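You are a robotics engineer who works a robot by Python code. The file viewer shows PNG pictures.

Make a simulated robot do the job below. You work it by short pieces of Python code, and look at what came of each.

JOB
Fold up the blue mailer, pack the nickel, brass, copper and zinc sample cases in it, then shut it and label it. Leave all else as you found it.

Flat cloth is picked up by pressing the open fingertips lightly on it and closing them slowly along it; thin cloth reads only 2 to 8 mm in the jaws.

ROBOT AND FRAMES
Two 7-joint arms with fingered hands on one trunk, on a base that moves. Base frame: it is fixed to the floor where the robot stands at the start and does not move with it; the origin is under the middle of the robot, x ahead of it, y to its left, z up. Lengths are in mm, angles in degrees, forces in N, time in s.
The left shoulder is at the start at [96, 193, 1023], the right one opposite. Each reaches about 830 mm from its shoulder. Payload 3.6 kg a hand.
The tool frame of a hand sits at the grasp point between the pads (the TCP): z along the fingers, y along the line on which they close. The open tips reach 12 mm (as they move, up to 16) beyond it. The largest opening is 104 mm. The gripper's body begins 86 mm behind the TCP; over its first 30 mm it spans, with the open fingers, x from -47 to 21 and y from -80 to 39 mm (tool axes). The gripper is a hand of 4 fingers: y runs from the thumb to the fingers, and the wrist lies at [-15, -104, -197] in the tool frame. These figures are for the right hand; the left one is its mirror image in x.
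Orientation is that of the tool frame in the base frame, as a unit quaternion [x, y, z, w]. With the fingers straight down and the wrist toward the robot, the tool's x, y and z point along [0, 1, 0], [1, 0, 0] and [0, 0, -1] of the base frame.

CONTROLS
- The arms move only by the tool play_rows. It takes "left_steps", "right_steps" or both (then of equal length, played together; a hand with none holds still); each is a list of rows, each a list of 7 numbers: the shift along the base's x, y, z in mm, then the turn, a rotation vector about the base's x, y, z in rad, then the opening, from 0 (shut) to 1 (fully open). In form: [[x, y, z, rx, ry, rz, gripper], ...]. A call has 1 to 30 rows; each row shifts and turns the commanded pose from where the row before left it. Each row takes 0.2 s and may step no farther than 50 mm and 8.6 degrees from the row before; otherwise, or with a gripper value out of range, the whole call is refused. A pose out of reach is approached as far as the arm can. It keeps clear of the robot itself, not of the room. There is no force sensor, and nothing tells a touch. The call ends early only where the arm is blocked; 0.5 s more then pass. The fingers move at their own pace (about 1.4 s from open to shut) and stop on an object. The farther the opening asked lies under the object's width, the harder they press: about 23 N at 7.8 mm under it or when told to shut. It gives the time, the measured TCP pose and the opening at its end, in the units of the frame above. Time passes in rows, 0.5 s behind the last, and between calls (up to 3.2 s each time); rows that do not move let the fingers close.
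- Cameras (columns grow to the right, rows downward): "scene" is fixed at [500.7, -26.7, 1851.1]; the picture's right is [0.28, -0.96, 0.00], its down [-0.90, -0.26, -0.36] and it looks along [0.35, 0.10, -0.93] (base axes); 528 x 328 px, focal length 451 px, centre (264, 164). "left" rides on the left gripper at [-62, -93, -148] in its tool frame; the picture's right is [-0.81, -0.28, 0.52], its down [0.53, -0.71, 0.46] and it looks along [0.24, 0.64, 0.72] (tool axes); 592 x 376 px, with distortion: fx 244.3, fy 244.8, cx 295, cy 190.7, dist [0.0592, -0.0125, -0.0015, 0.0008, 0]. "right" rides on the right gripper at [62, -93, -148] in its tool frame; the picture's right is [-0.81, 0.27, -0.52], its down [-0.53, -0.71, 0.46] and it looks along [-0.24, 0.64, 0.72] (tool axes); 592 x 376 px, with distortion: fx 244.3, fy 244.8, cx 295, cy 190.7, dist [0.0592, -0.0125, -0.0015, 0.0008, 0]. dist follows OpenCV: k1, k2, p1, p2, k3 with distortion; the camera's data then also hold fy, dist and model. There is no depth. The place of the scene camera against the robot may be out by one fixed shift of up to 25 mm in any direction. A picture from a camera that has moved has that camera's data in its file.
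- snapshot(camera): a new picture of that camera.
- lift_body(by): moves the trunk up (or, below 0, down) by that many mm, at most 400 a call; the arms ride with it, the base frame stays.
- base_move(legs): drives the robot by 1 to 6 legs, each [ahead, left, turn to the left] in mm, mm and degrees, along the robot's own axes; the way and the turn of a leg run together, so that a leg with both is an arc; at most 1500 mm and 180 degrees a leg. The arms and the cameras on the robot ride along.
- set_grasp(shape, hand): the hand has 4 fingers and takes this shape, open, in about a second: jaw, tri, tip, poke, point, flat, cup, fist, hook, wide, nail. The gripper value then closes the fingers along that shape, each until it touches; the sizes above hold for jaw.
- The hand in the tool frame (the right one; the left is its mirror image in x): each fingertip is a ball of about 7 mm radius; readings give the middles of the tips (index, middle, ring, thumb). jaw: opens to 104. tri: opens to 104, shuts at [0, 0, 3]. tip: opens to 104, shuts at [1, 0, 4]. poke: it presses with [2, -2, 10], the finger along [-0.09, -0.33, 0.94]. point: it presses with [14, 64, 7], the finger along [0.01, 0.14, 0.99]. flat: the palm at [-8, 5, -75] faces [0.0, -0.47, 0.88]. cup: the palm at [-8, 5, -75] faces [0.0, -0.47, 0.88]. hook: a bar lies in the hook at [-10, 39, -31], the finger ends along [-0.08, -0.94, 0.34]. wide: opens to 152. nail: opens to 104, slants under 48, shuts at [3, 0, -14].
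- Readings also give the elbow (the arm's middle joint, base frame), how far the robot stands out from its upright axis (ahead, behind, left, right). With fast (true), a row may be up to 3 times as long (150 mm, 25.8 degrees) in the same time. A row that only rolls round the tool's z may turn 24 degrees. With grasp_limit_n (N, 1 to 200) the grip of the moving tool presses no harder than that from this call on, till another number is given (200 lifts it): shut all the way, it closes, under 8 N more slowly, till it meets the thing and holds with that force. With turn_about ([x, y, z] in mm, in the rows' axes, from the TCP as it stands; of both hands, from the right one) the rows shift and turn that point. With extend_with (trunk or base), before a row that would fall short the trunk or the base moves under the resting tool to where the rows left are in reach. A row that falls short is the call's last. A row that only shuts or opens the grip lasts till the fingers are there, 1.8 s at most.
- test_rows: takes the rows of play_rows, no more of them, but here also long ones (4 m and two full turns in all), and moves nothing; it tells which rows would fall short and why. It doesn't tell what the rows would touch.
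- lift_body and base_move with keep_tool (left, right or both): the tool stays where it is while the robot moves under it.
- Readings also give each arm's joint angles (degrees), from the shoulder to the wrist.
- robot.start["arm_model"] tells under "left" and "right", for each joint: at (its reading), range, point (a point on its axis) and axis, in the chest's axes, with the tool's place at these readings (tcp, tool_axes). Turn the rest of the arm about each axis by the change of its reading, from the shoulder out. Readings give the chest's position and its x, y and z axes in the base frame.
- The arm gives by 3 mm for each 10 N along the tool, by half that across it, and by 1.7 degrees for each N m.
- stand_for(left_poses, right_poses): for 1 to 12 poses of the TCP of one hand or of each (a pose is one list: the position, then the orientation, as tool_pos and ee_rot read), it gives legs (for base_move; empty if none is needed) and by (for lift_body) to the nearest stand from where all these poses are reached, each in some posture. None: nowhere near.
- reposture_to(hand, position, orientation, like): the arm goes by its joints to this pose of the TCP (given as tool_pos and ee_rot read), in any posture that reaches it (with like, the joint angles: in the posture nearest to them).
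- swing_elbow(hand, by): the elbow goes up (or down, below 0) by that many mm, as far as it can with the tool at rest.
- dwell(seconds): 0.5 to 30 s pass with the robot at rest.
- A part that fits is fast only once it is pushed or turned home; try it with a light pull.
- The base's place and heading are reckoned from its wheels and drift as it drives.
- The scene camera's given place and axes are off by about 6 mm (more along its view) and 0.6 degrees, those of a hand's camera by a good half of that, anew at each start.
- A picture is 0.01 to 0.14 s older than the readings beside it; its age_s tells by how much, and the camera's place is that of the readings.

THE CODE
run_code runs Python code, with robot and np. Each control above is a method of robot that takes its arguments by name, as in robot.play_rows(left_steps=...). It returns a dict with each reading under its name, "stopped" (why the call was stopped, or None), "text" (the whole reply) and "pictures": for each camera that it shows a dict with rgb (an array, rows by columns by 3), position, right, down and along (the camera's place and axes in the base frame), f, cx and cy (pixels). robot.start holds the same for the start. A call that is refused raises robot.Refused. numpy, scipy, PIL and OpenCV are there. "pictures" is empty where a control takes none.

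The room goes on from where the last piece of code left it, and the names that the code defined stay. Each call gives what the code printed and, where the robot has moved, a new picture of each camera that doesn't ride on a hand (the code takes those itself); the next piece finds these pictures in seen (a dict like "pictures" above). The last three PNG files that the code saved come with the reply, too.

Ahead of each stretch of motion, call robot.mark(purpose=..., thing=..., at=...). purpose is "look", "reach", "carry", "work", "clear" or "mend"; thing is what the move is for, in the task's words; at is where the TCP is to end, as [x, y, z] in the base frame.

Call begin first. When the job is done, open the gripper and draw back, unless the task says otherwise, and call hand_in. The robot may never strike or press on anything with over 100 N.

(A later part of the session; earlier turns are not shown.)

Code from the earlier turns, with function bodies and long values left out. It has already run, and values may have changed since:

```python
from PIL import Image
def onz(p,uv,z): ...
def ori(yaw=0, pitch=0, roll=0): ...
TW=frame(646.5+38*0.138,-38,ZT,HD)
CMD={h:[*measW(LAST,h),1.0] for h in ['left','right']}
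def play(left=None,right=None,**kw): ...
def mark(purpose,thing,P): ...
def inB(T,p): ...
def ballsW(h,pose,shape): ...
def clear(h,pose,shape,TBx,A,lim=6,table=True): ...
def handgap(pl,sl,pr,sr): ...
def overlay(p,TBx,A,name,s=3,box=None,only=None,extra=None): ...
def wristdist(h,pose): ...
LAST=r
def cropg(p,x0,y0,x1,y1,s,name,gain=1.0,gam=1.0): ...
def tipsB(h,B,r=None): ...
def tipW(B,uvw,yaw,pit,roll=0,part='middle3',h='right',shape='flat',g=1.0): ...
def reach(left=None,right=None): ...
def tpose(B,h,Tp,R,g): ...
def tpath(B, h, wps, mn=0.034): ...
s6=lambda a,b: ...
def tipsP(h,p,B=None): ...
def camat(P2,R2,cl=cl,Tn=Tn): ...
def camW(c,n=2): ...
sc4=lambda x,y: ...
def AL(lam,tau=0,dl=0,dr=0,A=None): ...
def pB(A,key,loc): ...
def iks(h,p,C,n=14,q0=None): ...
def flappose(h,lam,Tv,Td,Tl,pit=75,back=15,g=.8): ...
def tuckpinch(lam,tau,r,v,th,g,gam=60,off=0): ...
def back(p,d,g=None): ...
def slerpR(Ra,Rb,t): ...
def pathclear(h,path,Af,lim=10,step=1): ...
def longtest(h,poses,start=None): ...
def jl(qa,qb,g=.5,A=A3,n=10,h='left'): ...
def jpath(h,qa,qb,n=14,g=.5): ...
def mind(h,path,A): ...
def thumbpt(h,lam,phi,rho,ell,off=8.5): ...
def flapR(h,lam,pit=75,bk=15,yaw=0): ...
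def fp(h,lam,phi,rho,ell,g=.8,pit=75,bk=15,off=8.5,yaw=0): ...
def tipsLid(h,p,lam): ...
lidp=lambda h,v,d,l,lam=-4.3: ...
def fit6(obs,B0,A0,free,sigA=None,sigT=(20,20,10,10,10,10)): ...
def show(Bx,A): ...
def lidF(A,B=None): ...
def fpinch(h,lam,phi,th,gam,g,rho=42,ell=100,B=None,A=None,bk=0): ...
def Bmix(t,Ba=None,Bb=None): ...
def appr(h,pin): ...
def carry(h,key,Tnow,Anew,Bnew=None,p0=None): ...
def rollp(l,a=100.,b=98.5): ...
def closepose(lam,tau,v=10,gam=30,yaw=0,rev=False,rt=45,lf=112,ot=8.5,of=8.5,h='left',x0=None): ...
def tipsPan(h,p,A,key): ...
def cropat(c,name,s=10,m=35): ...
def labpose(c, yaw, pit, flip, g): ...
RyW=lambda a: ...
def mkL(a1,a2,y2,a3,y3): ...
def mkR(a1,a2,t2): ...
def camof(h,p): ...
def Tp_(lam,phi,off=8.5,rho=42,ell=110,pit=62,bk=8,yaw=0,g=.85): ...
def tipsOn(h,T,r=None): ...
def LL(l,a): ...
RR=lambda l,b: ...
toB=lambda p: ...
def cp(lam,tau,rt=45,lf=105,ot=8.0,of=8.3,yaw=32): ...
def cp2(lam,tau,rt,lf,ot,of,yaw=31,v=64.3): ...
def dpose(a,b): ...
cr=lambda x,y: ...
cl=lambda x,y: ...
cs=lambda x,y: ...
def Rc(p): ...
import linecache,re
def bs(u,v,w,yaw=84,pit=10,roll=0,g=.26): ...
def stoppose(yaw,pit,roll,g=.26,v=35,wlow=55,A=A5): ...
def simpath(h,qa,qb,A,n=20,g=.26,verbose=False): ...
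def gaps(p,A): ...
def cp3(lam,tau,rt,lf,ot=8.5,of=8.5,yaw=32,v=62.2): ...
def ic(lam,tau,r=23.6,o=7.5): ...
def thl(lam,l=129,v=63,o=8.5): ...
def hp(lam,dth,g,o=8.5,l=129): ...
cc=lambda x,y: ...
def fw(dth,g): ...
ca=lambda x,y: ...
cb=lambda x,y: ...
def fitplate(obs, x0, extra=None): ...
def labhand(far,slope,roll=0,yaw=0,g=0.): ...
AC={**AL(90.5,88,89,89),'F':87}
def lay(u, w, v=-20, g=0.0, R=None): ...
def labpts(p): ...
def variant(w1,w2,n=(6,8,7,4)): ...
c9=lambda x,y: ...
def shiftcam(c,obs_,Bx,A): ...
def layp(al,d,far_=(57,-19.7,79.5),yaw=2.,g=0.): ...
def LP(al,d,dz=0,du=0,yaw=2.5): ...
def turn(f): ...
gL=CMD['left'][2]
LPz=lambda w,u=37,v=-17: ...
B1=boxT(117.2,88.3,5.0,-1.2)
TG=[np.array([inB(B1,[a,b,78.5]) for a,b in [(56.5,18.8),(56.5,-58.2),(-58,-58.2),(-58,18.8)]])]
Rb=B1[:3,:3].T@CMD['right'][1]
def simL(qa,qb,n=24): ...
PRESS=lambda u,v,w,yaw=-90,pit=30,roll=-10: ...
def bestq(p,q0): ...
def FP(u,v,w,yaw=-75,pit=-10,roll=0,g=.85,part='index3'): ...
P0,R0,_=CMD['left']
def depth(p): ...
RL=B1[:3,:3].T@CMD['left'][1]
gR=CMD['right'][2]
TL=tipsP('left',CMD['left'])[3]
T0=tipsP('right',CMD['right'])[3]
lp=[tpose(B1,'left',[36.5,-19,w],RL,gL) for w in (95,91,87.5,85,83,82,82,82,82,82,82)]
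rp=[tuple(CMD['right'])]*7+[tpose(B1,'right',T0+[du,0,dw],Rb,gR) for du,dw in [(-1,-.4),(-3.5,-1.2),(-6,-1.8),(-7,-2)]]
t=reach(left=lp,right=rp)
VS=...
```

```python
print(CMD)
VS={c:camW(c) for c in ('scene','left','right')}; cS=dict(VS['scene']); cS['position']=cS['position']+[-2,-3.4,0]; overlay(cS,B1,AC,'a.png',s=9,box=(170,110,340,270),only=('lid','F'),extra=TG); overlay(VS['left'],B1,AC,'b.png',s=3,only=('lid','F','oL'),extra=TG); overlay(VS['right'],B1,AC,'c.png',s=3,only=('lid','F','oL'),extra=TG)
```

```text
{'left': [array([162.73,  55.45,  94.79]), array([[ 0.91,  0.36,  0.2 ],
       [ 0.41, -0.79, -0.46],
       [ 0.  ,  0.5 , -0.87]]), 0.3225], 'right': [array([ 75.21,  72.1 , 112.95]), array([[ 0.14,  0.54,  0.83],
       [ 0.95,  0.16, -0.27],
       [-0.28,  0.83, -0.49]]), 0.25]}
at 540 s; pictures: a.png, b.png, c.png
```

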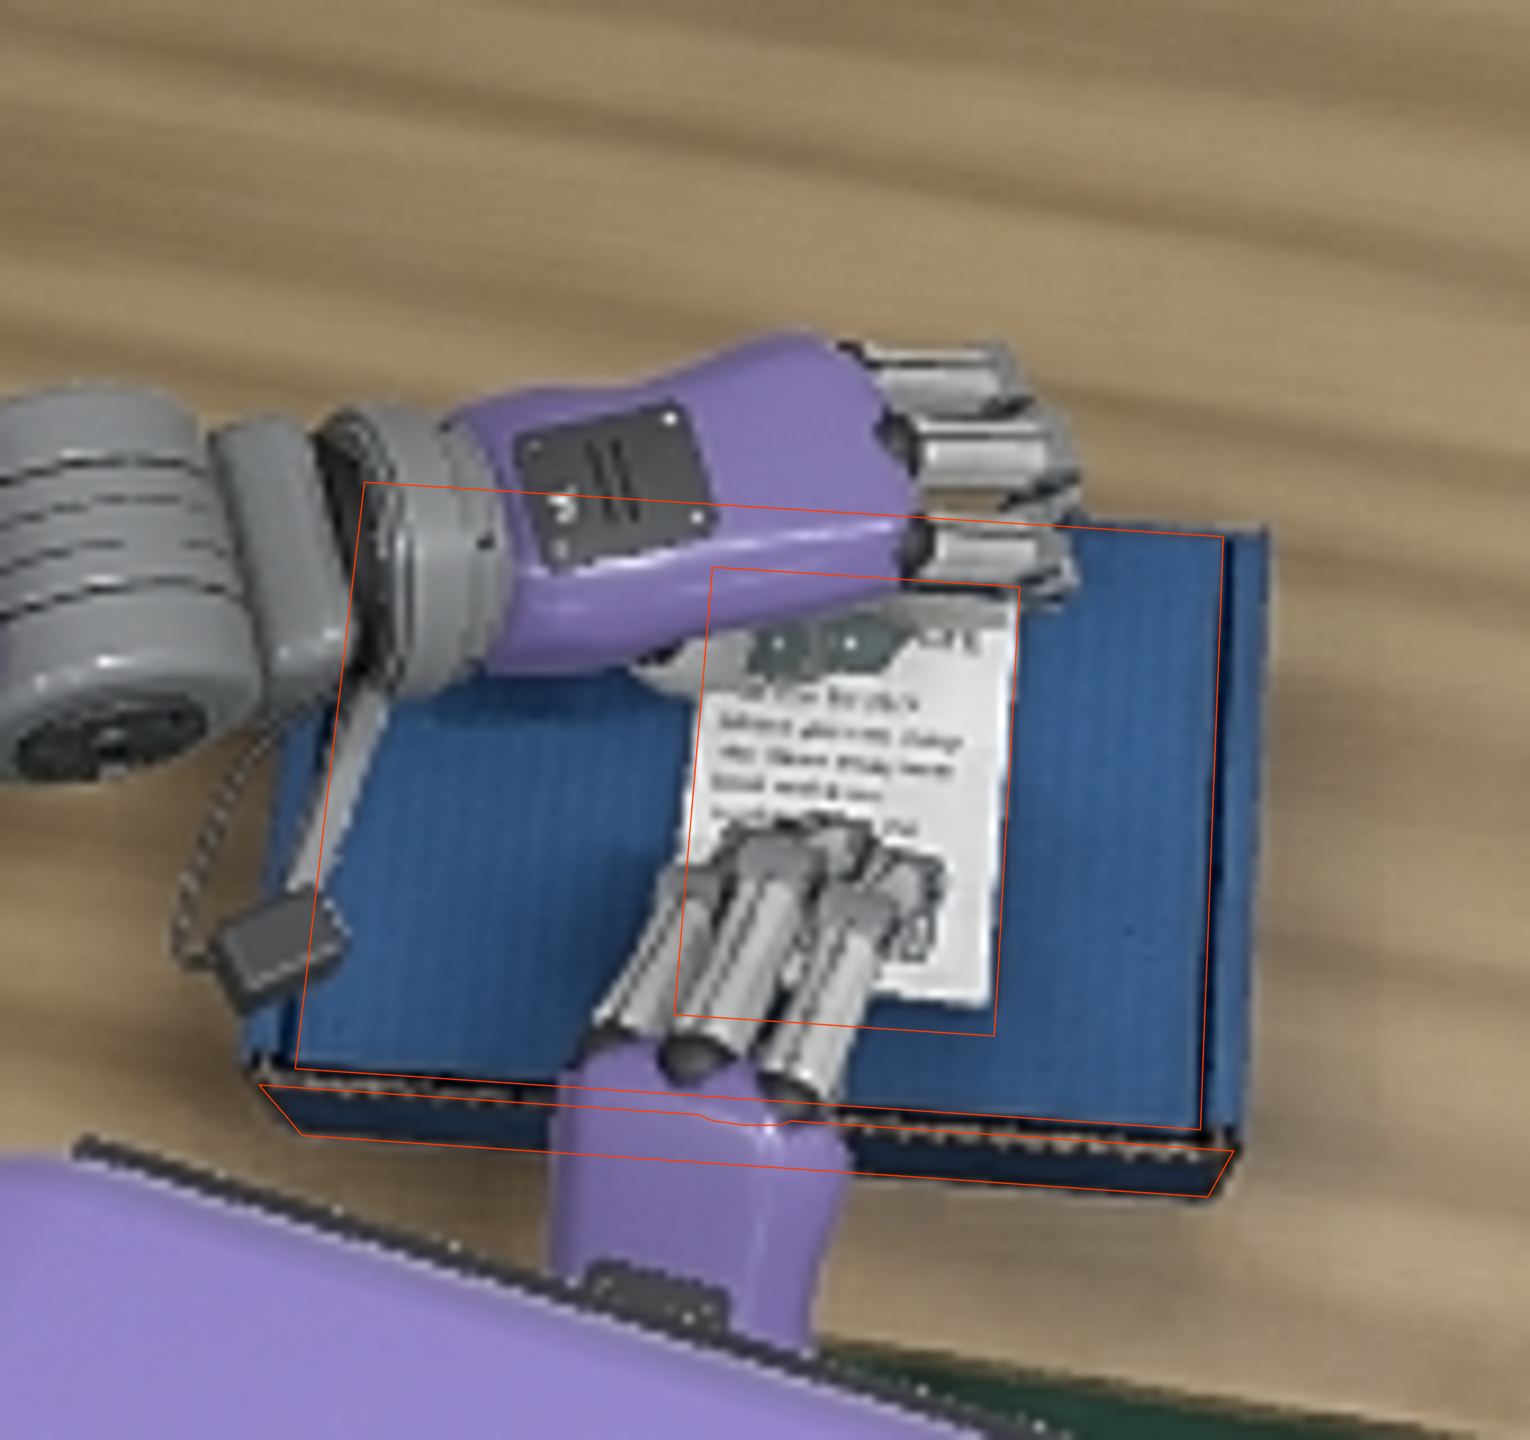

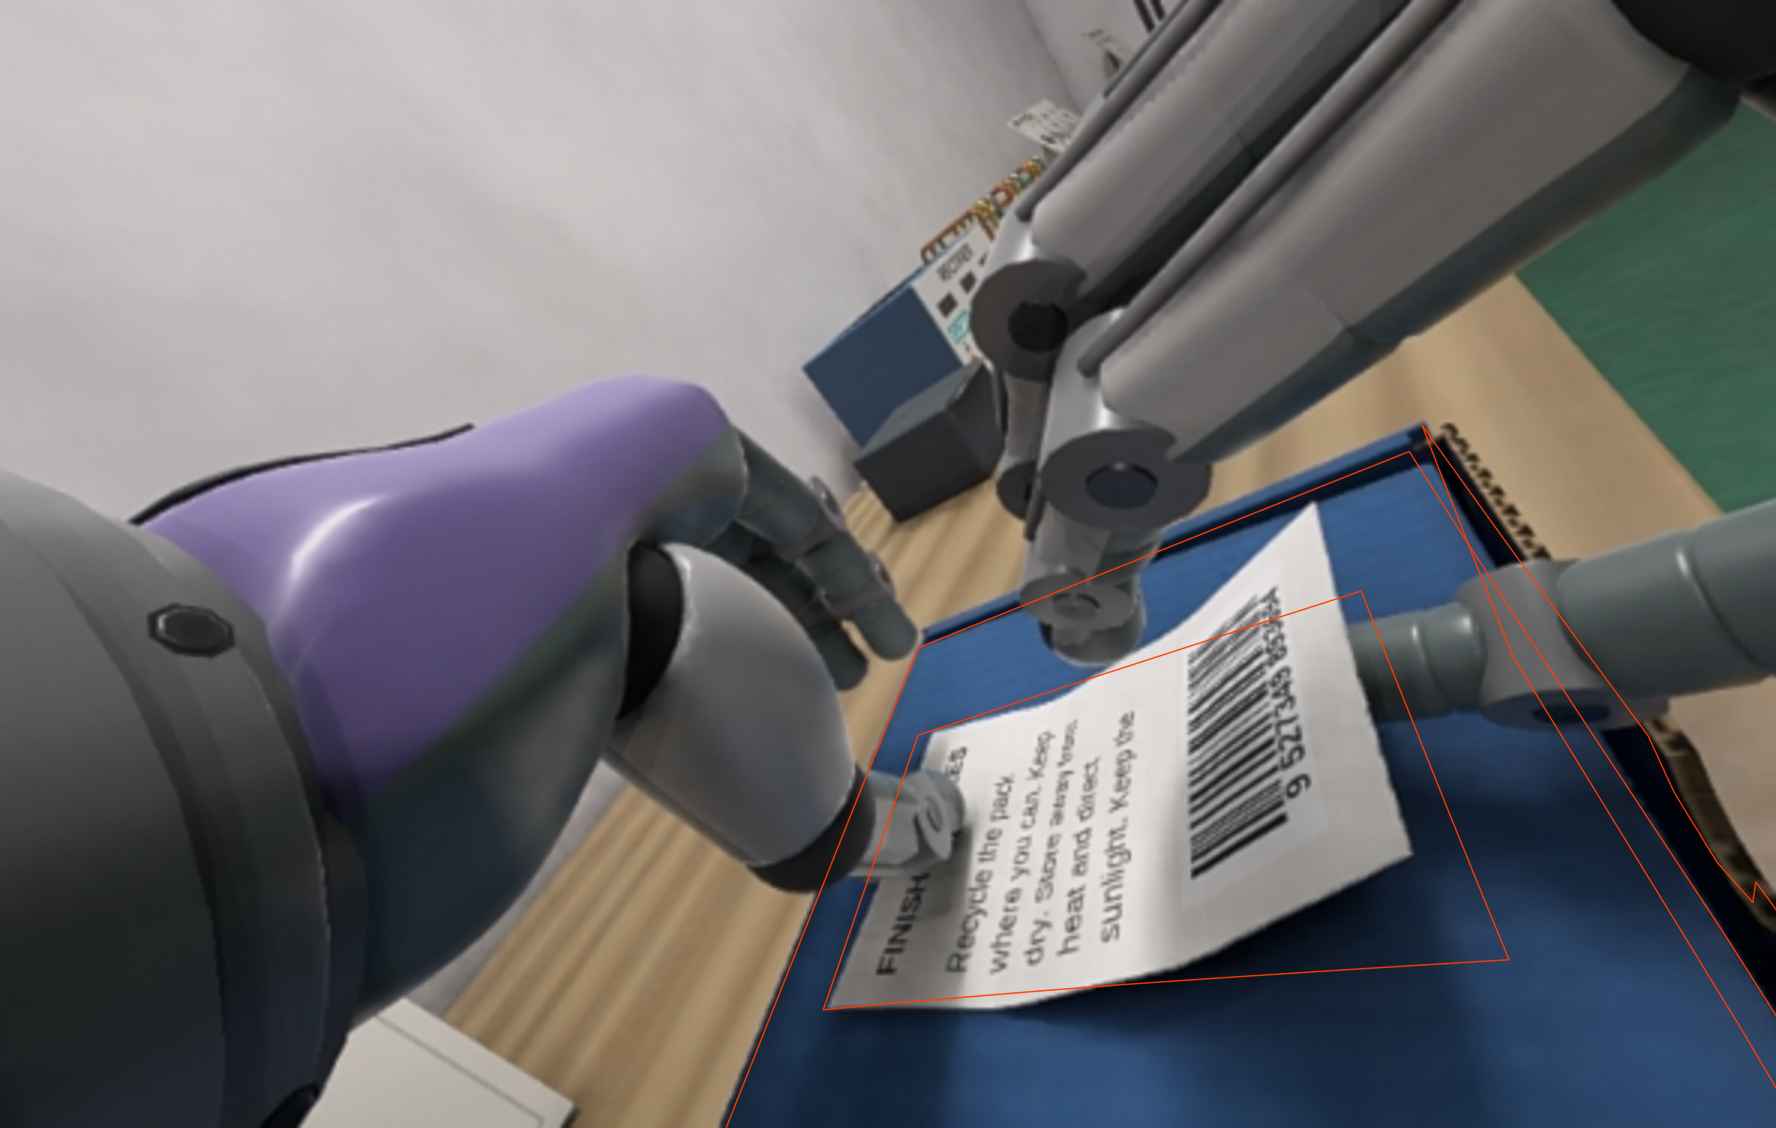

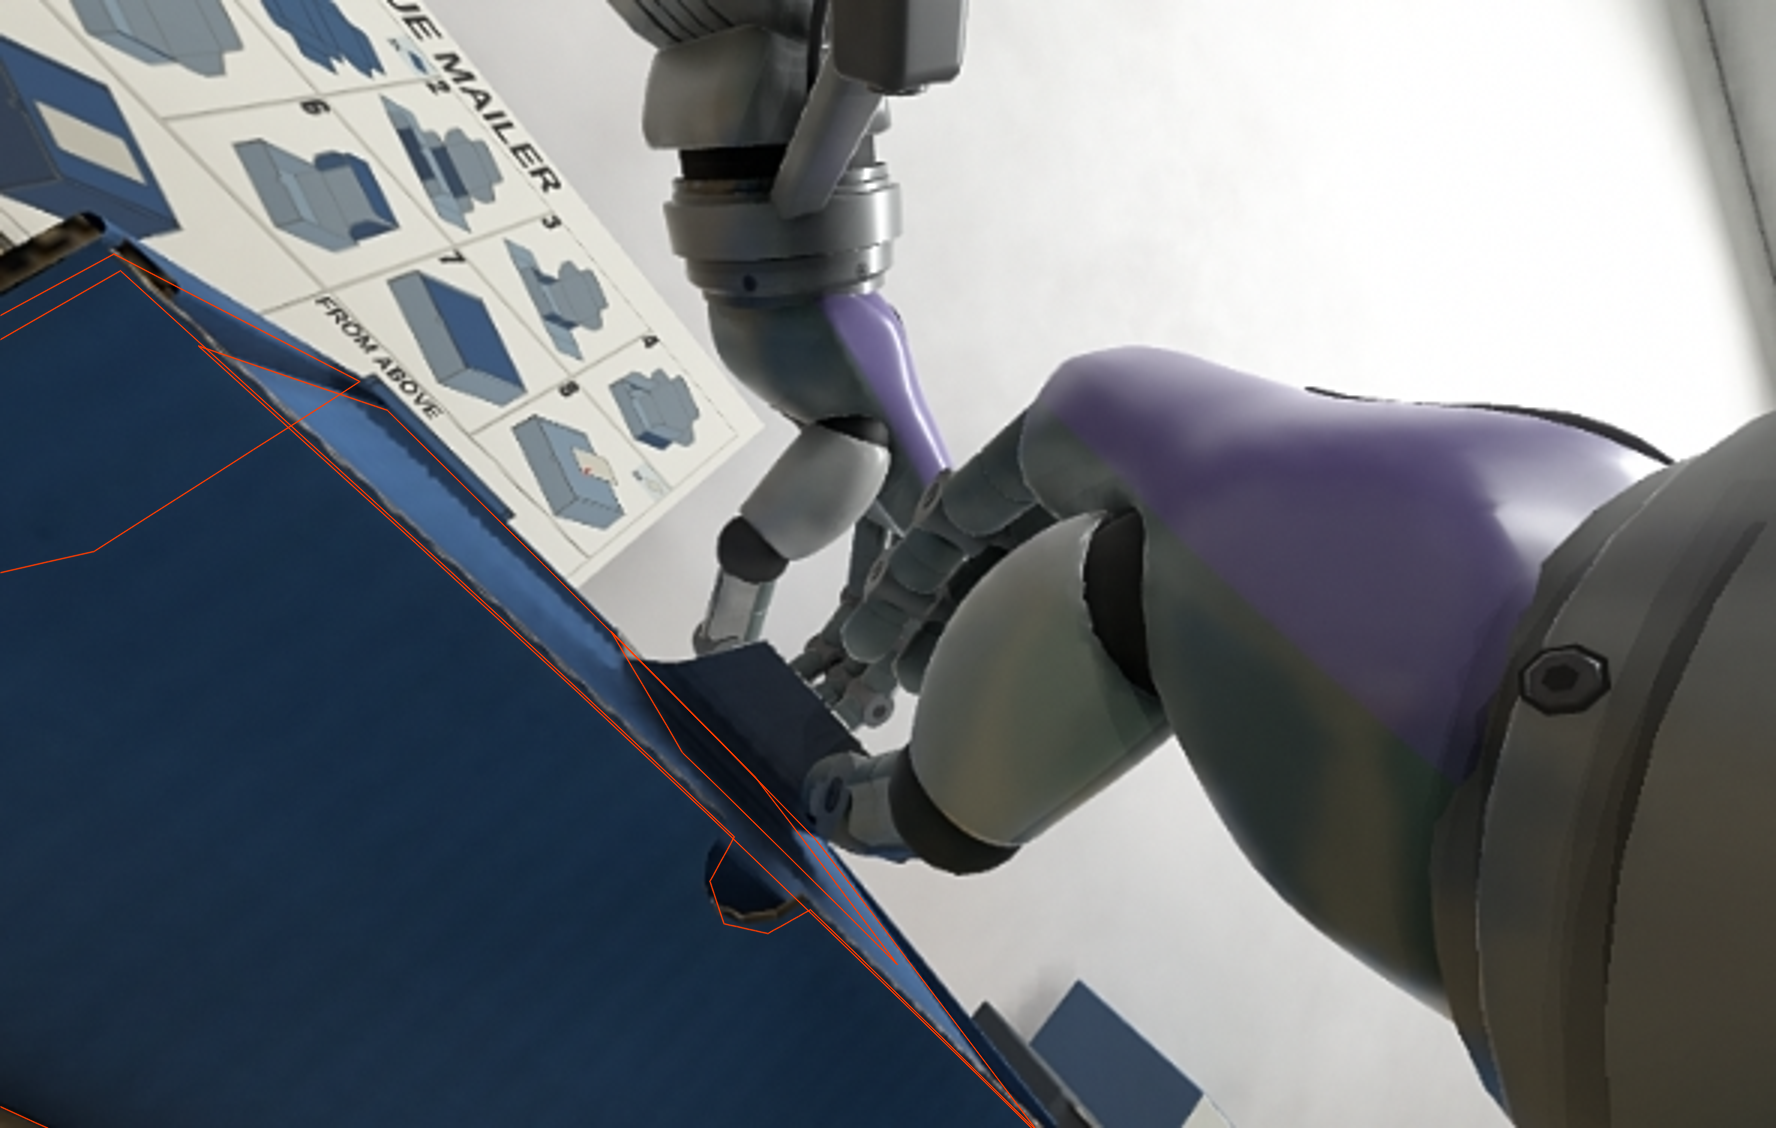

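```python
print(Rb, gR)
for du in (12,22):
    p=tpath(B1,'right',[([-51.8-du,-15.8,96.5],Rb,gR,4)])
    print(du,reach(right=p))
    print(handgap(CMD['left'],'jaw',p[-1],'jaw'))
    pathclear('right',p,AC,lim=8)
print(LAST['text'][:2500])
```

```text
[[ 0.23  0.55  0.81]
 [ 0.93  0.11 -0.34]
 [-0.28  0.83 -0.49]] 0.25
12 every row is in reach
(40.1, 'thball', 'index3')
   0 [ 73.  72. 113.] {'F': (5.3, 'th2', 'in'), 'lid': (4.1, 'th2', 'out'), 'tuck': (5.6, 'th2', 'in')} {}
   1 [ 69.  72. 113.] {'F': (4.7, 'th2', 'in'), 'lid': (4.4, 'th2', 'out'), 'tuck': (5.6, 'th2', 'out')} {}
   2 [ 66.  71. 113.] {'F': (4.9, 'th2', 'out'), 'lid': (5.5, 'th2', 'out'), 'tuck': (6.3, 'th2', 'out')} {}
   3 [ 63.  71. 113.] {'F': (5.1, 'th2', 'out'), 'lid': (6.5, 'th2', 'out'), 'tuck': (7.1, 'th2', 'out')} {}
22 every row is in reach
(49.5, 'thball', 'index3')
   0 [ 71.  72. 113.] {'F': (4.9, 'th2', 'in'), 'lid': (4.2, 'th2', 'out'), 'tuck': (5.6, 'th2', 'out')} {}
   1 [ 64.  71. 113.] {'F': (4.9, 'th2', 'out'), 'lid': (6.0, 'th2', 'out'), 'tuck': (6.7, 'th2', 'out')} {}
   2 [ 57.  71. 113.] {'F': (7.0, 'th2', 'out')} {}
clock: 539.6
left_tool_pos: [807.0, 35.3, 902.0]
left_ee_rot: [0.928, 0.268, 0.073, 0.249]
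left_gripper_width: 35.3
left_shape: jaw
left_fingertips: [[-5.6, 23.6, 3.8], [10.5, 24.5, 3.6], [27.1, 23.8, -0.1], [-0.9, -23.3, 3.2]]
left_joint angles: [-66.6, 141.1, 63.4, 101.4, 80.9, 4.5, 0.0]
left_elbow: [558.1, 404.6, 1155.5]
right_tool_pos: [715.4, 40.0, 914.6]
right_ee_rot: [0.562, 0.653, 0.259, 0.437]
right_gripper_width: 27.7
right_shape: jaw
right_fingertips: [[5.8, 20.5, 4.4], [-11.1, 19.6, 3.9], [-27.6, 21.1, 0.2], [-0.1, -20.9, 3.3]]
right_joint angles: [19.9, 9.8, -54.0, 118.3, -88.0, -60.4, 58.6]
right_elbow: [359.7, -220.7, 872.7]
left joints allow a turn about the tool's z of: [0.0, 0.0]
right joints allow a turn about the tool's z of: [30.0, -250.0]
trunk travel left (down, up): [-418.0, 119.0]
robot x, y, heading: [287.7, -3.6, 7.4]
stands out: [570.0, 260.0, 443.0, 295.0]
chest position: [333.5, 0.8, 1193.9]
chest axes: [[0.8859, 0.1168, -0.449], [-0.1307, 0.9914, 0.0], [0.4452, 0.0586, 0.8935]]
at 540 s; pictures: scene
```

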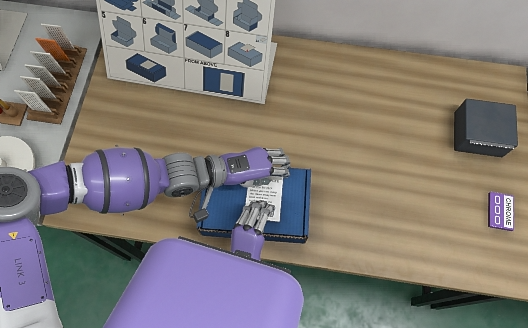

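```python
p=tpath(B1,'right',[([-51.8-15,-15.8,96.5],Rb,gR,5)])
mark('clear','label',p[-1][0])
r=play(right=p)
print(tipsB('right',B1), tipsB('left',B1))
VS={c:camW(c) for c in ('scene','left','right')}; cS=dict(VS['scene']); cS['position']=cS['position']+[-2,-3.4,0]; overlay(cS,B1,AC,'a.png',s=7,box=(170,110,340,270),only=('lid','F'),extra=TG); overlay(VS['left'],B1,AC,'b.png',s=3,only=('lid','F','oL'),extra=TG)
```

```text
t 541.3 stopped: None chest [333.5, 0.6, 1193.9]
right W [ 58.59  71.88 112.32] err [-1.66  1.08 -0.63] [ 0.07 -0.29 -0.01] w 27.7 q [17.8, 10.7, -55.2, 120.0, -89.9, -61.2, 58.8] 
   tips [[5.8, 20.5, 4.4], [-11.1, 19.6, 3.9], [-27.6, 21.1, 0.2], [-0.1, -20.9, 3.3]]
[[-43.81  -4.99 126.85]
 [-48.53 -20.7  131.01]
 [-54.45 -34.68 138.6 ]
 [-68.54 -14.84  94.58]] [[ 44.37 -60.84 110.89]
 [ 59.79 -56.17 111.55]
 [ 74.64 -48.36 114.43]
 [ 35.97 -19.75  87.89]]
at 541 s; pictures: scene, a.png, b.png
```

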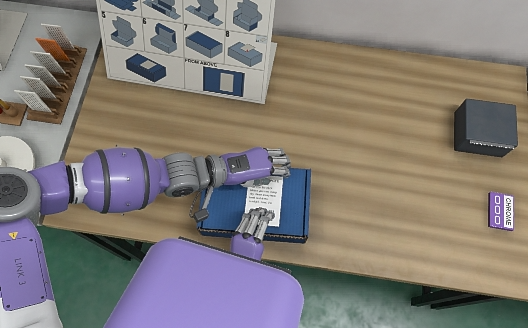

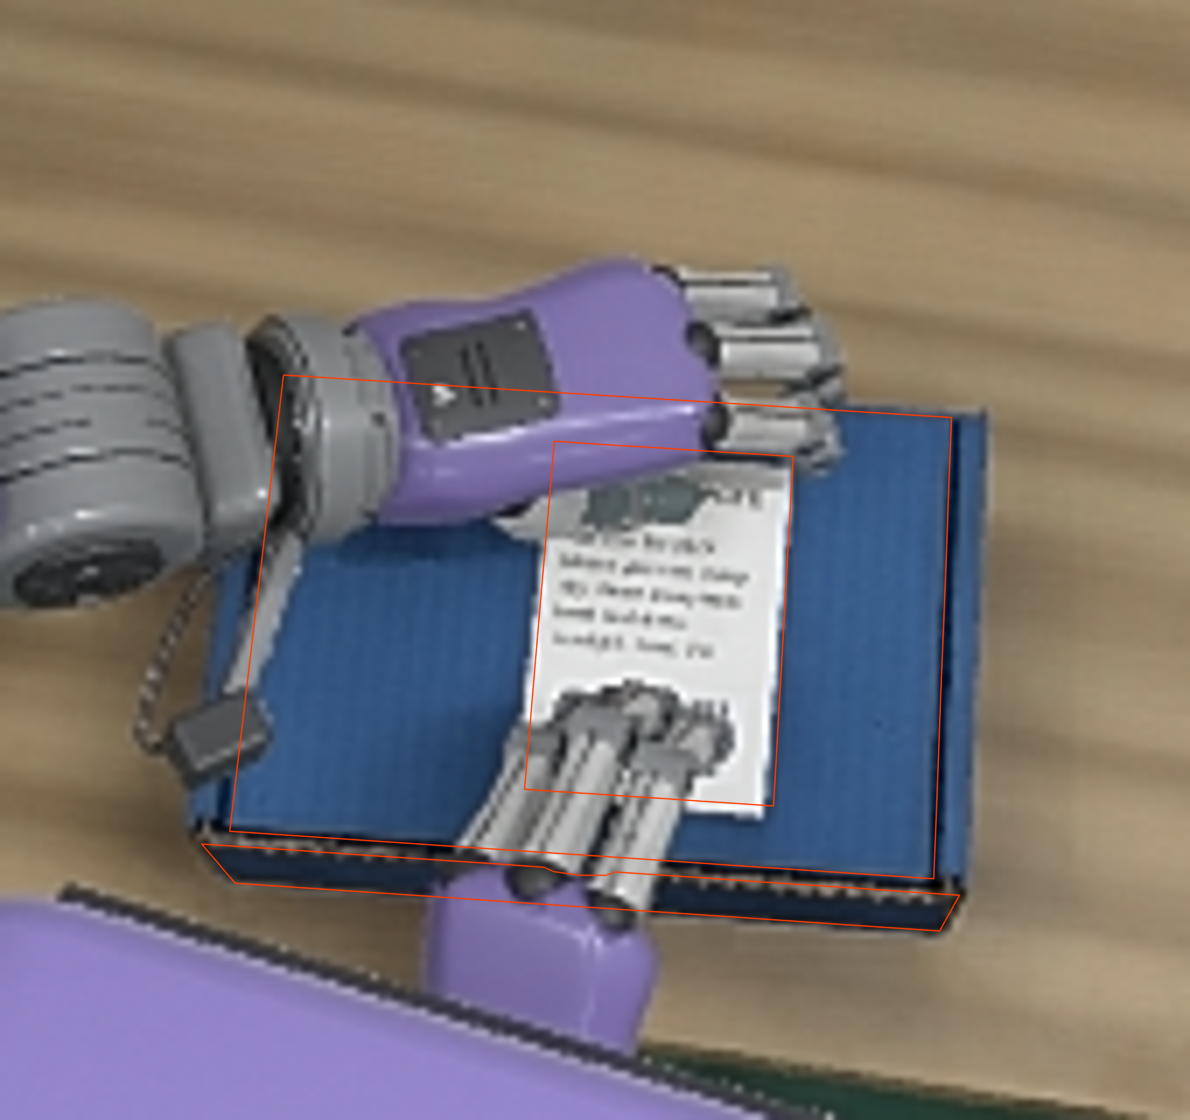

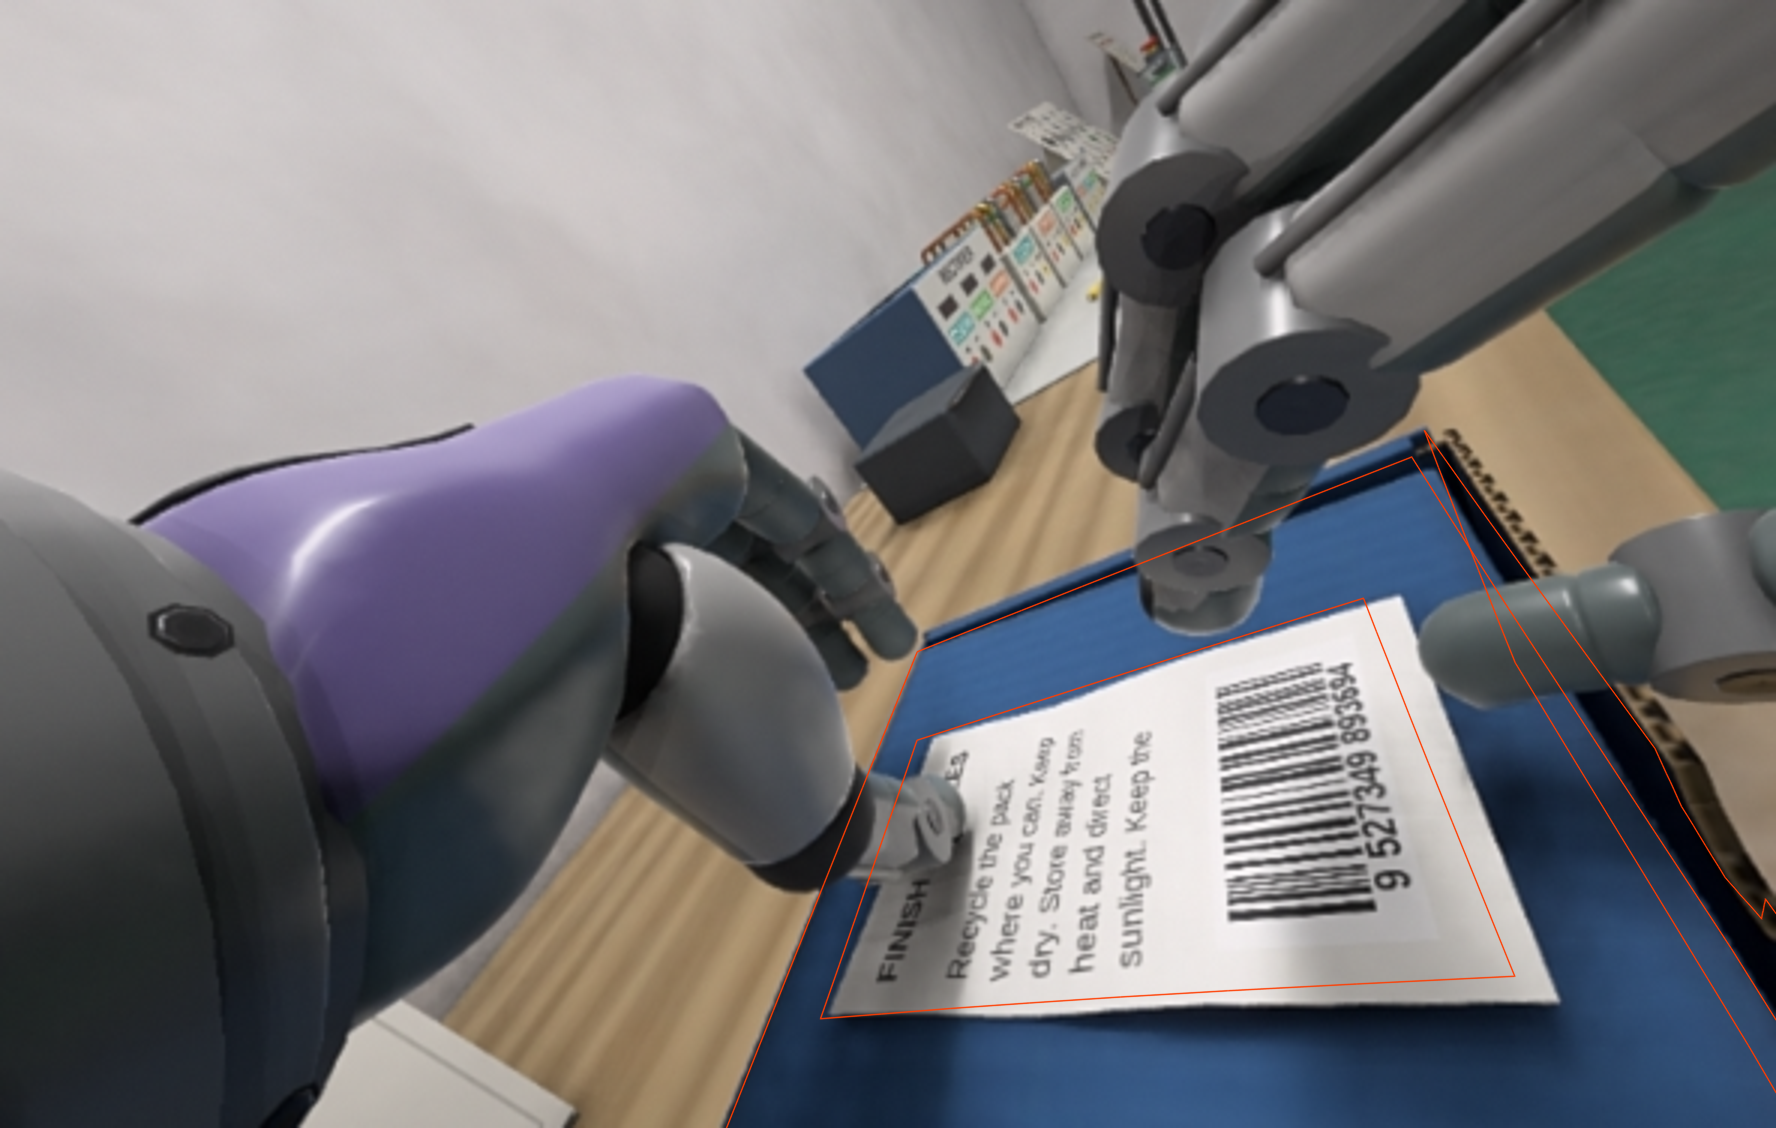

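```python
print(TG)
p=VS['right']; Image.fromarray(p['rgb'][150:330,150:350]).resize((1400,1260),Image.BICUBIC).save('c.png')
p=VS['left']; Image.fromarray(p['rgb'][130:376,240:592]).resize((352*5,246*5),Image.BICUBIC).save('b.png')
print(AC)
```

```text
[array([[171.85, 111.95,  77.3 ],
       [178.56,  35.25,  77.3 ],
       [ 64.49,  25.27,  77.3 ],
       [ 57.78, 101.97,  77.3 ]])]
{'F': 87, 'B': 92.8, 'lid': 87.7, 'eFR': 90, 'eBR': 90, 'oR': 90, 'sR': 88, 'iR': 92, 'eFL': 90, 'eBL': 90, 'oL': 90, 'sL': 89, 'iL': 91, 'tuck': 88, 'dL': 89, 'dR': 89}
at 541 s; pictures: c.png, b.png
```

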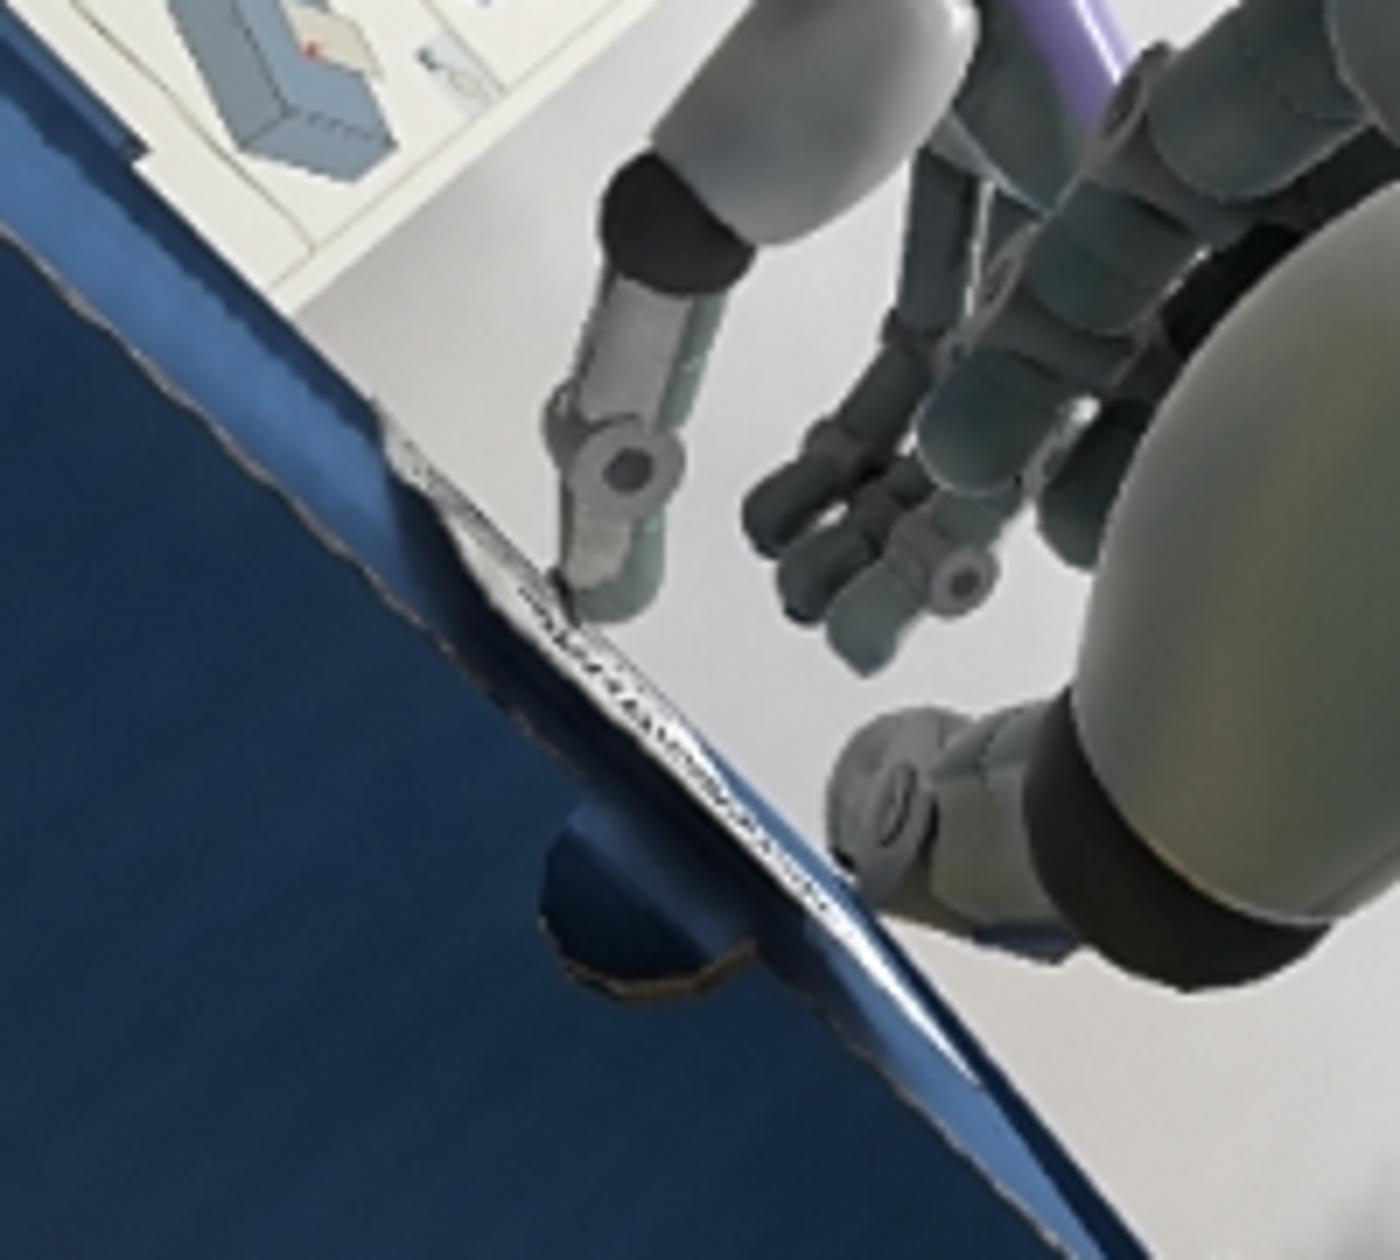

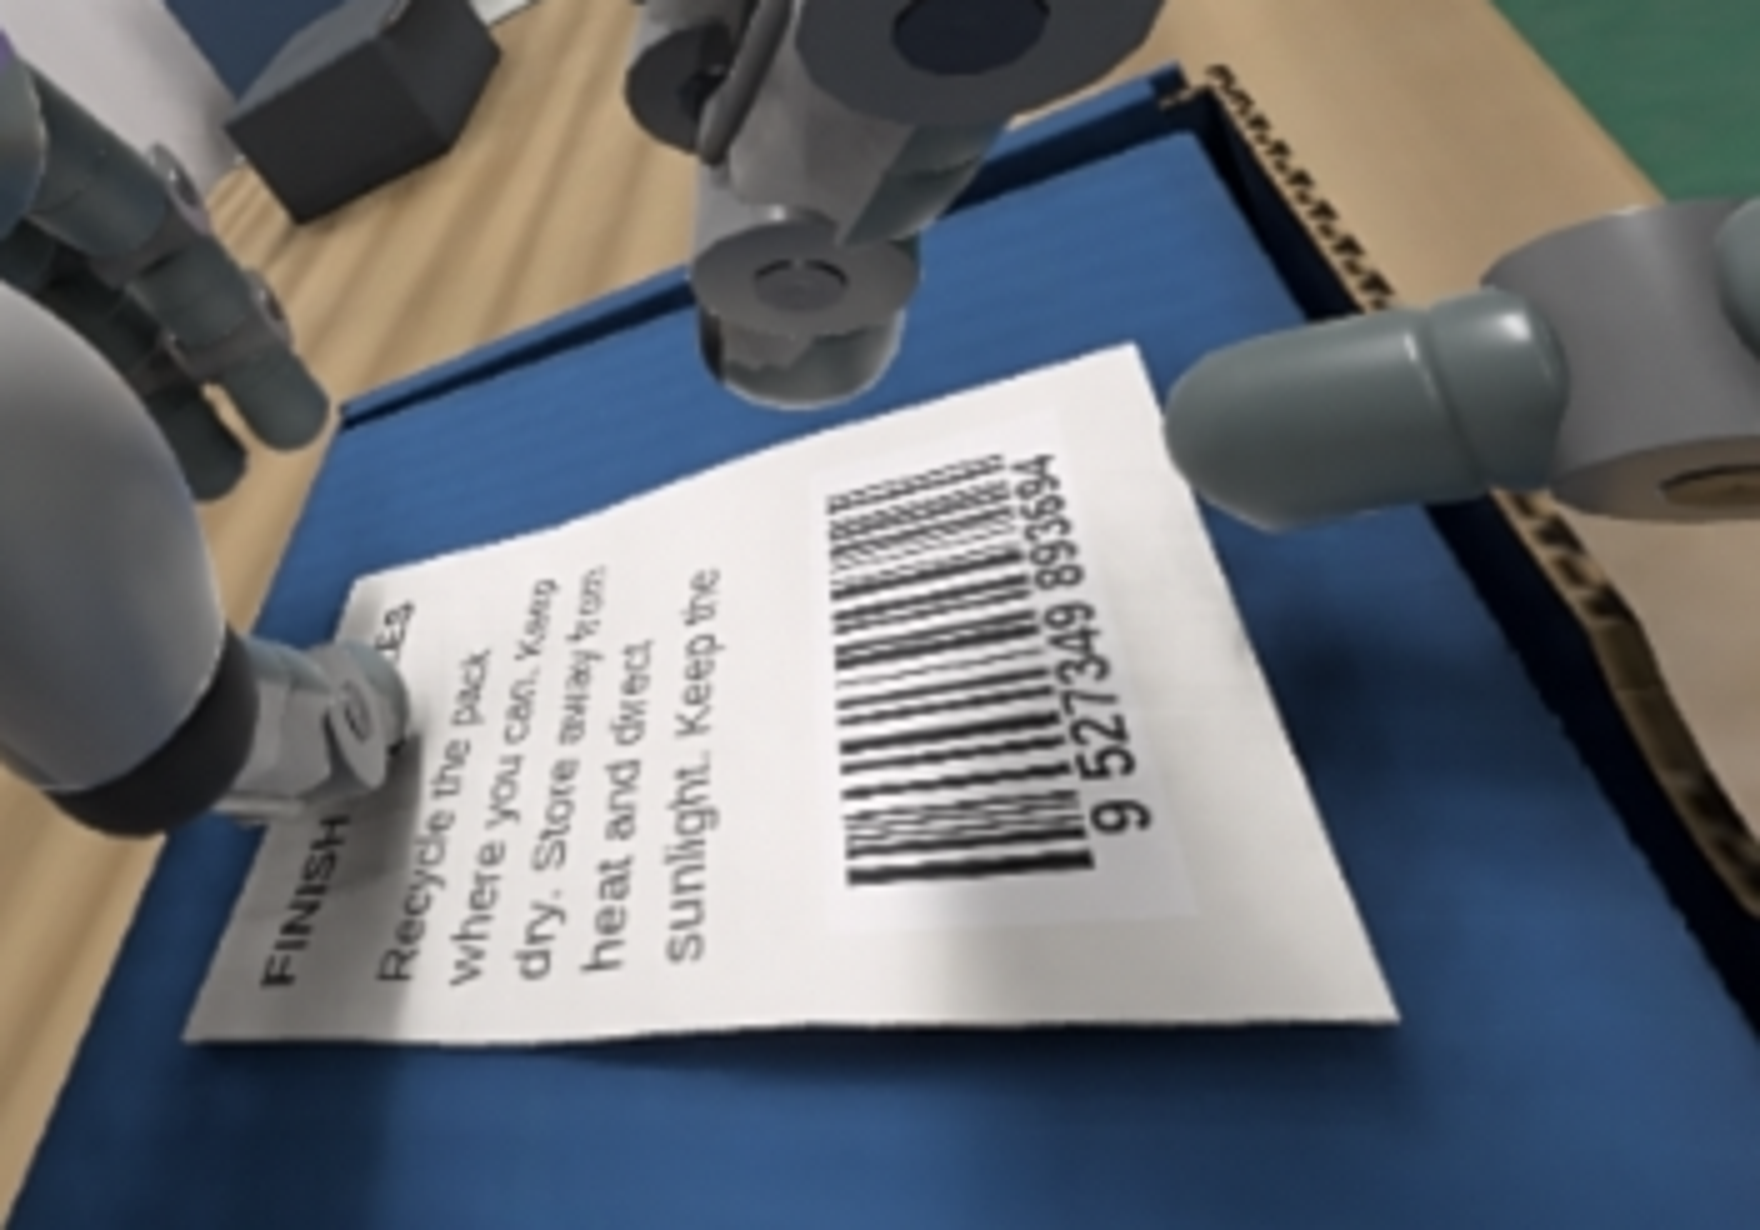

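```python
for uv in [(-54,-17),(-54,11),(-54,-46),(50,9),(50,-47)]:
    p=tpose(B1,'left',[uv[0],uv[1],83],RL,gL)
    print(uv,wristdist('left',p),longtest('left',[p])[:260].replace('\n',' | '))
```

```text
(-54, -17) 347 every row is in reach | left fingertips at the last pose, as now bent (base frame): [[725.0, -4.0, 907.0], [739.0, 5.0, 907.0], [752.0, 15.0, 911.0], [707.0, 35.0, 884.0]]
(-54, 11) 342 every row is in reach | left fingertips at the last pose, as now bent (base frame): [[718.0, 23.0, 907.0], [733.0, 32.0, 907.0], [745.0, 42.0, 911.0], [701.0, 62.0, 884.0]]
(-54, -46) 355 every row is in reach | left fingertips at the last pose, as now bent (base frame): [[731.0, -33.0, 907.0], [746.0, -24.0, 907.0], [758.0, -13.0, 911.0], [714.0, 6.0, 884.0]]
(50, 9) 435 every row is in reach | left fingertips at the last pose, as now bent (base frame): [[820.0, 44.0, 907.0], [835.0, 53.0, 907.0], [847.0, 63.0, 911.0], [803.0, 83.0, 884.0]]
(50, -47) 445 every row is in reach | left fingertips at the last pose, as now bent (base frame): [[833.0, -10.0, 907.0], [847.0, -1.0, 907.0], [860.0, 9.0, 911.0], [815.0, 28.0, 884.0]]
at 541 s; pictures: scene
```

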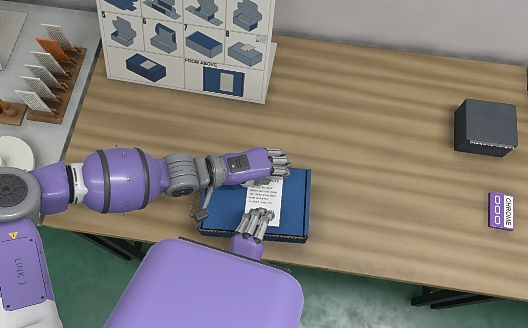

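```python
Bi=np.linalg.inv(B1)
toB=lambda P:(np.atleast_2d(P)-B1[:3,3])@B1[:3,:3]
# label corners & wall edge from left camera
pL=VS['left']
f=lambda x,y:[240+x/5,130+y/5]
for nm,xy,z in [('far-left',f(184,1040),78.5),('far-right',f(357,580),78.5),('near-right',f(1136,343),79),('near-left',f(1400,1022),78),('lid front right',f(1195,133),74.8),('lid front',f(1750,990),74.8),('F top right',f(1215,72),76),('F top',f(1400,305),76),('F top2',f(1750,865),76),('lid back right',f(343,425),77.8)]:
    print(nm,toB(onz(pL,[xy],z))[0].round(1))
AF=dict(AC,F=85.5)
Lends=[tpose(B1,'left',[-54,v,84],RL,gL) for v in (11,-17,-46)]
for yaw in (0,20,35,50):
  for pit in (35,45,60):
    for v in (-30,):
      p=tipW(B1,[-91,v,58],yaw,pit,0,'middle3','right','jaw',0.04)
      print(yaw,pit,v,[handgap(l,'jaw',p,'jaw')[0] for l in Lends],wristdist('right',p),clear('right',p,'jaw',B1,AF,lim=5),longtest('right',[p])[:90].replace('\n',' | '))
```

```text
far-left [52.6 18.8 79.7]
far-right [ 48.3 -55.   79.7]
near-right [-63.9 -53.   80.2]
near-left [-61.1  22.5  79.2]
lid front right [-79.4 -98.7  76. ]
lid front [-77.9  19.4  76. ]
F top right [ -85.  -110.3   77.2]
F top [-85.2 -50.3  77.2]
F top2 [-81.3  12.3  77.2]
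lid back right [  68.1 -107.4   79. ]
0 35 -30 [23.7, 11.6, 1.1] 288 {'F': (-8.0, 'middle2', 'in'), 'lid': (-1.4, 'middle2', 'in'), 'tuck': (-3.0, 'middle2', 'out')} every row is in reach | right fingertips at the last pose, as now bent (base frame): [[679.0
0 45 -30 [28.5, 15.8, 7.5] 313 {'F': (-6.6, 'middle2', 'out'), 'lid': (1.7, 'middle2', 'out'), 'tuck': (0.2, 'middle2', 'out')} every row is in reach | right fingertips at the last pose, as now bent (base frame): [[678.0
0 60 -30 [32.5, 20.4, 13.5] 362 {'F': (-1.6, 'middle2', 'out')} every row is in reach | right fingertips at the last pose, as now bent (base frame): [[676.0
20 35 -30 [24.0, 15.4, 0.9] 272 {'F': (-8.0, 'middle2', 'out'), 'lid': (-4.5, 'ring2', 'out'), 'tuck': (-5.2, 'ring2', 'out')} every row is in reach | right fingertips at the last pose, as now bent (base frame): [[673.0
20 45 -30 [30.9, 19.4, 7.5] 297 {'F': (-7.5, 'ring3', 'out'), 'lid': (-1.1, 'ring2', 'out'), 'tuck': (-2.0, 'ring2', 'out')} every row is in reach | right fingertips at the last pose, as now bent (base frame): [[672.0
20 60 -30 [38.2, 24.0, 13.4] 348 {'F': (-3.8, 'ring2', 'out'), 'lid': (4.0, 'ring2', 'out'), 'tuck': (2.6, 'ring3', 'out')} every row is in reach | right fingertips at the last pose, as now bent (base frame): [[670.0
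35 35 -30 [20.1, 15.3, 1.1] 281 {'F': (-8.0, 'middle2', 'out'), 'lid': (-7.2, 'ring2', 'out'), 'tuck': (-6.9, 'ring3', 'out')} every row is in reach | right fingertips at the last pose, as now bent (base frame): [[668.0
35 45 -30 [27.0, 19.4, 6.3] 306 {'F': (-7.3, 'ring3', 'in'), 'lid': (-4.4, 'ring2', 'out'), 'tuck': (-4.7, 'ring3', 'out')} every row is in reach | right fingertips at the last pose, as now bent (base frame): [[667.0
35 60 -30 [34.6, 24.0, 11.9] 355 {'F': (-7.7, 'ring3', 'out'), 'lid': (-0.1, 'ring2', 'out'), 'tuck': (-1.5, 'ring3', 'out')} every row is in reach | right fingertips at the last pose, as now bent (base frame): [[666.0
50 35 -30 [16.0, 12.9, -3.0] 306 {'F': (-6.9, 'middle2', 'out'), 'lid': (-7.4, 'ring2', 'out'), 'tuck': (-7.7, 'ring3', 'in')} every row is in reach | right fingertips at the last pose, as now bent (base frame): [[663.0
50 45 -30 [22.8, 16.2, 2.3] 331 {'F': (-6.3, 'ring3', 'in'), 'lid': (-6.5, 'ring2', 'out'), 'tuck': (-7.7, 'ring3', 'out')} every row is in reach | right fingertips at the last pose, as now bent (base frame): [[663.0
50 60 -30 [30.6, 21.6, 8.1] 378 {'F': (-6.8, 'ring3', 'in'), 'lid': (-3.6, 'ring2', 'out'), 'tuck': (-5.2, 'ring3', 'out')} every row is in reach | right fingertips at the last pose, as now bent (base frame): [[662.0
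at 541 s; pictures: scene
```

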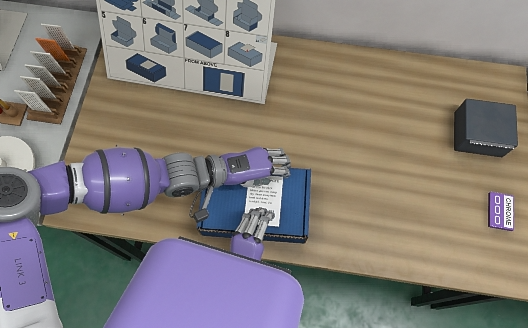

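```python
def wallu(p,w0=40,w1=77):
    C_,rad,nm=ballsW('right',p,'jaw'); Q=toB(C_); out={}
    for q,r_,n_ in zip(Q,rad,nm):
        dz=max(q[2]-77.5,0)
        if dz<r_:
            uu=q[0]+np.sqrt(r_**2-dz**2); 
            if uu>out.get(n_,(-999,))[0]: out[n_]=(round(uu,1),round(q[1]),round(q[2]))
    return sorted(out.items(),key=lambda kv:-kv[1][0])[:5]
for yaw,pit,ww in ((0,60,62),(7,60,62),(7,65,64),(7,70,64)):
    p=tipW(B1,[-88,-24,ww],yaw,pit,0,'middle3','right','jaw',0.25)
    print(yaw,pit,[(str(a),tuple(map(float,b))) for a,b in wallu(p)],[handgap(l,'jaw',p,'jaw') for l in Lends],wristdist('right',p),clear('right',p,'jaw',B1,AF,lim=15).get('table'),longtest('right',[p])[:30])
```

```text
0 60 [('middle3', (-81.0, -24.0, 62.0)), ('index3', (-81.2, -7.0, 62.0)), ('middle2', (-82.8, -24.0, 81.0)), ('ring3', (-84.1, -40.0, 65.0)), ('index2', (-86.4, -7.0, 79.0))] [(27.9, 'th3', 'index3'), (16.1, 'th2', 'index2'), (10.4, 'th2', 'middle2')] 368 None every row is in reach
right fi
7 60 [('middle3', (-81.0, -24.0, 62.0)), ('ring3', (-82.1, -41.0, 65.0)), ('middle2', (-82.8, -24.0, 81.0)), ('index3', (-83.3, -7.0, 62.0)), ('ring2', (-85.9, -41.0, 83.0))] [(30.0, 'th3', 'index3'), (18.1, 'th2', 'index2'), (10.4, 'th2', 'middle2')] 360 None every row is in reach
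right fi
7 65 [('middle3', (-81.0, -24.0, 64.0)), ('ring3', (-82.4, -41.0, 67.0)), ('index3', (-83.3, -7.0, 64.0)), ('middle2', (-85.6, -24.0, 83.0)), ('ring2', (-89.5, -41.0, 84.0))] [(30.1, 'th3', 'index3'), (18.9, 'th2', 'index2'), (11.2, 'th2', 'middle2')] 377 None every row is in reach
right fi
7 70 [('middle3', (-81.0, -24.0, 64.0)), ('ring3', (-82.6, -41.0, 66.0)), ('index3', (-83.3, -7.0, 64.0)), ('middle2', (-86.9, -25.0, 82.0)), ('ring2', (-90.2, -41.0, 84.0))] [(30.3, 'th3', 'index3'), (20.4, 'th2', 'index3'), (12.8, 'th2', 'middle2')] 397 (12.2, 'th2') every row is in reach
right fi
at 541 s; pictures: scene
```

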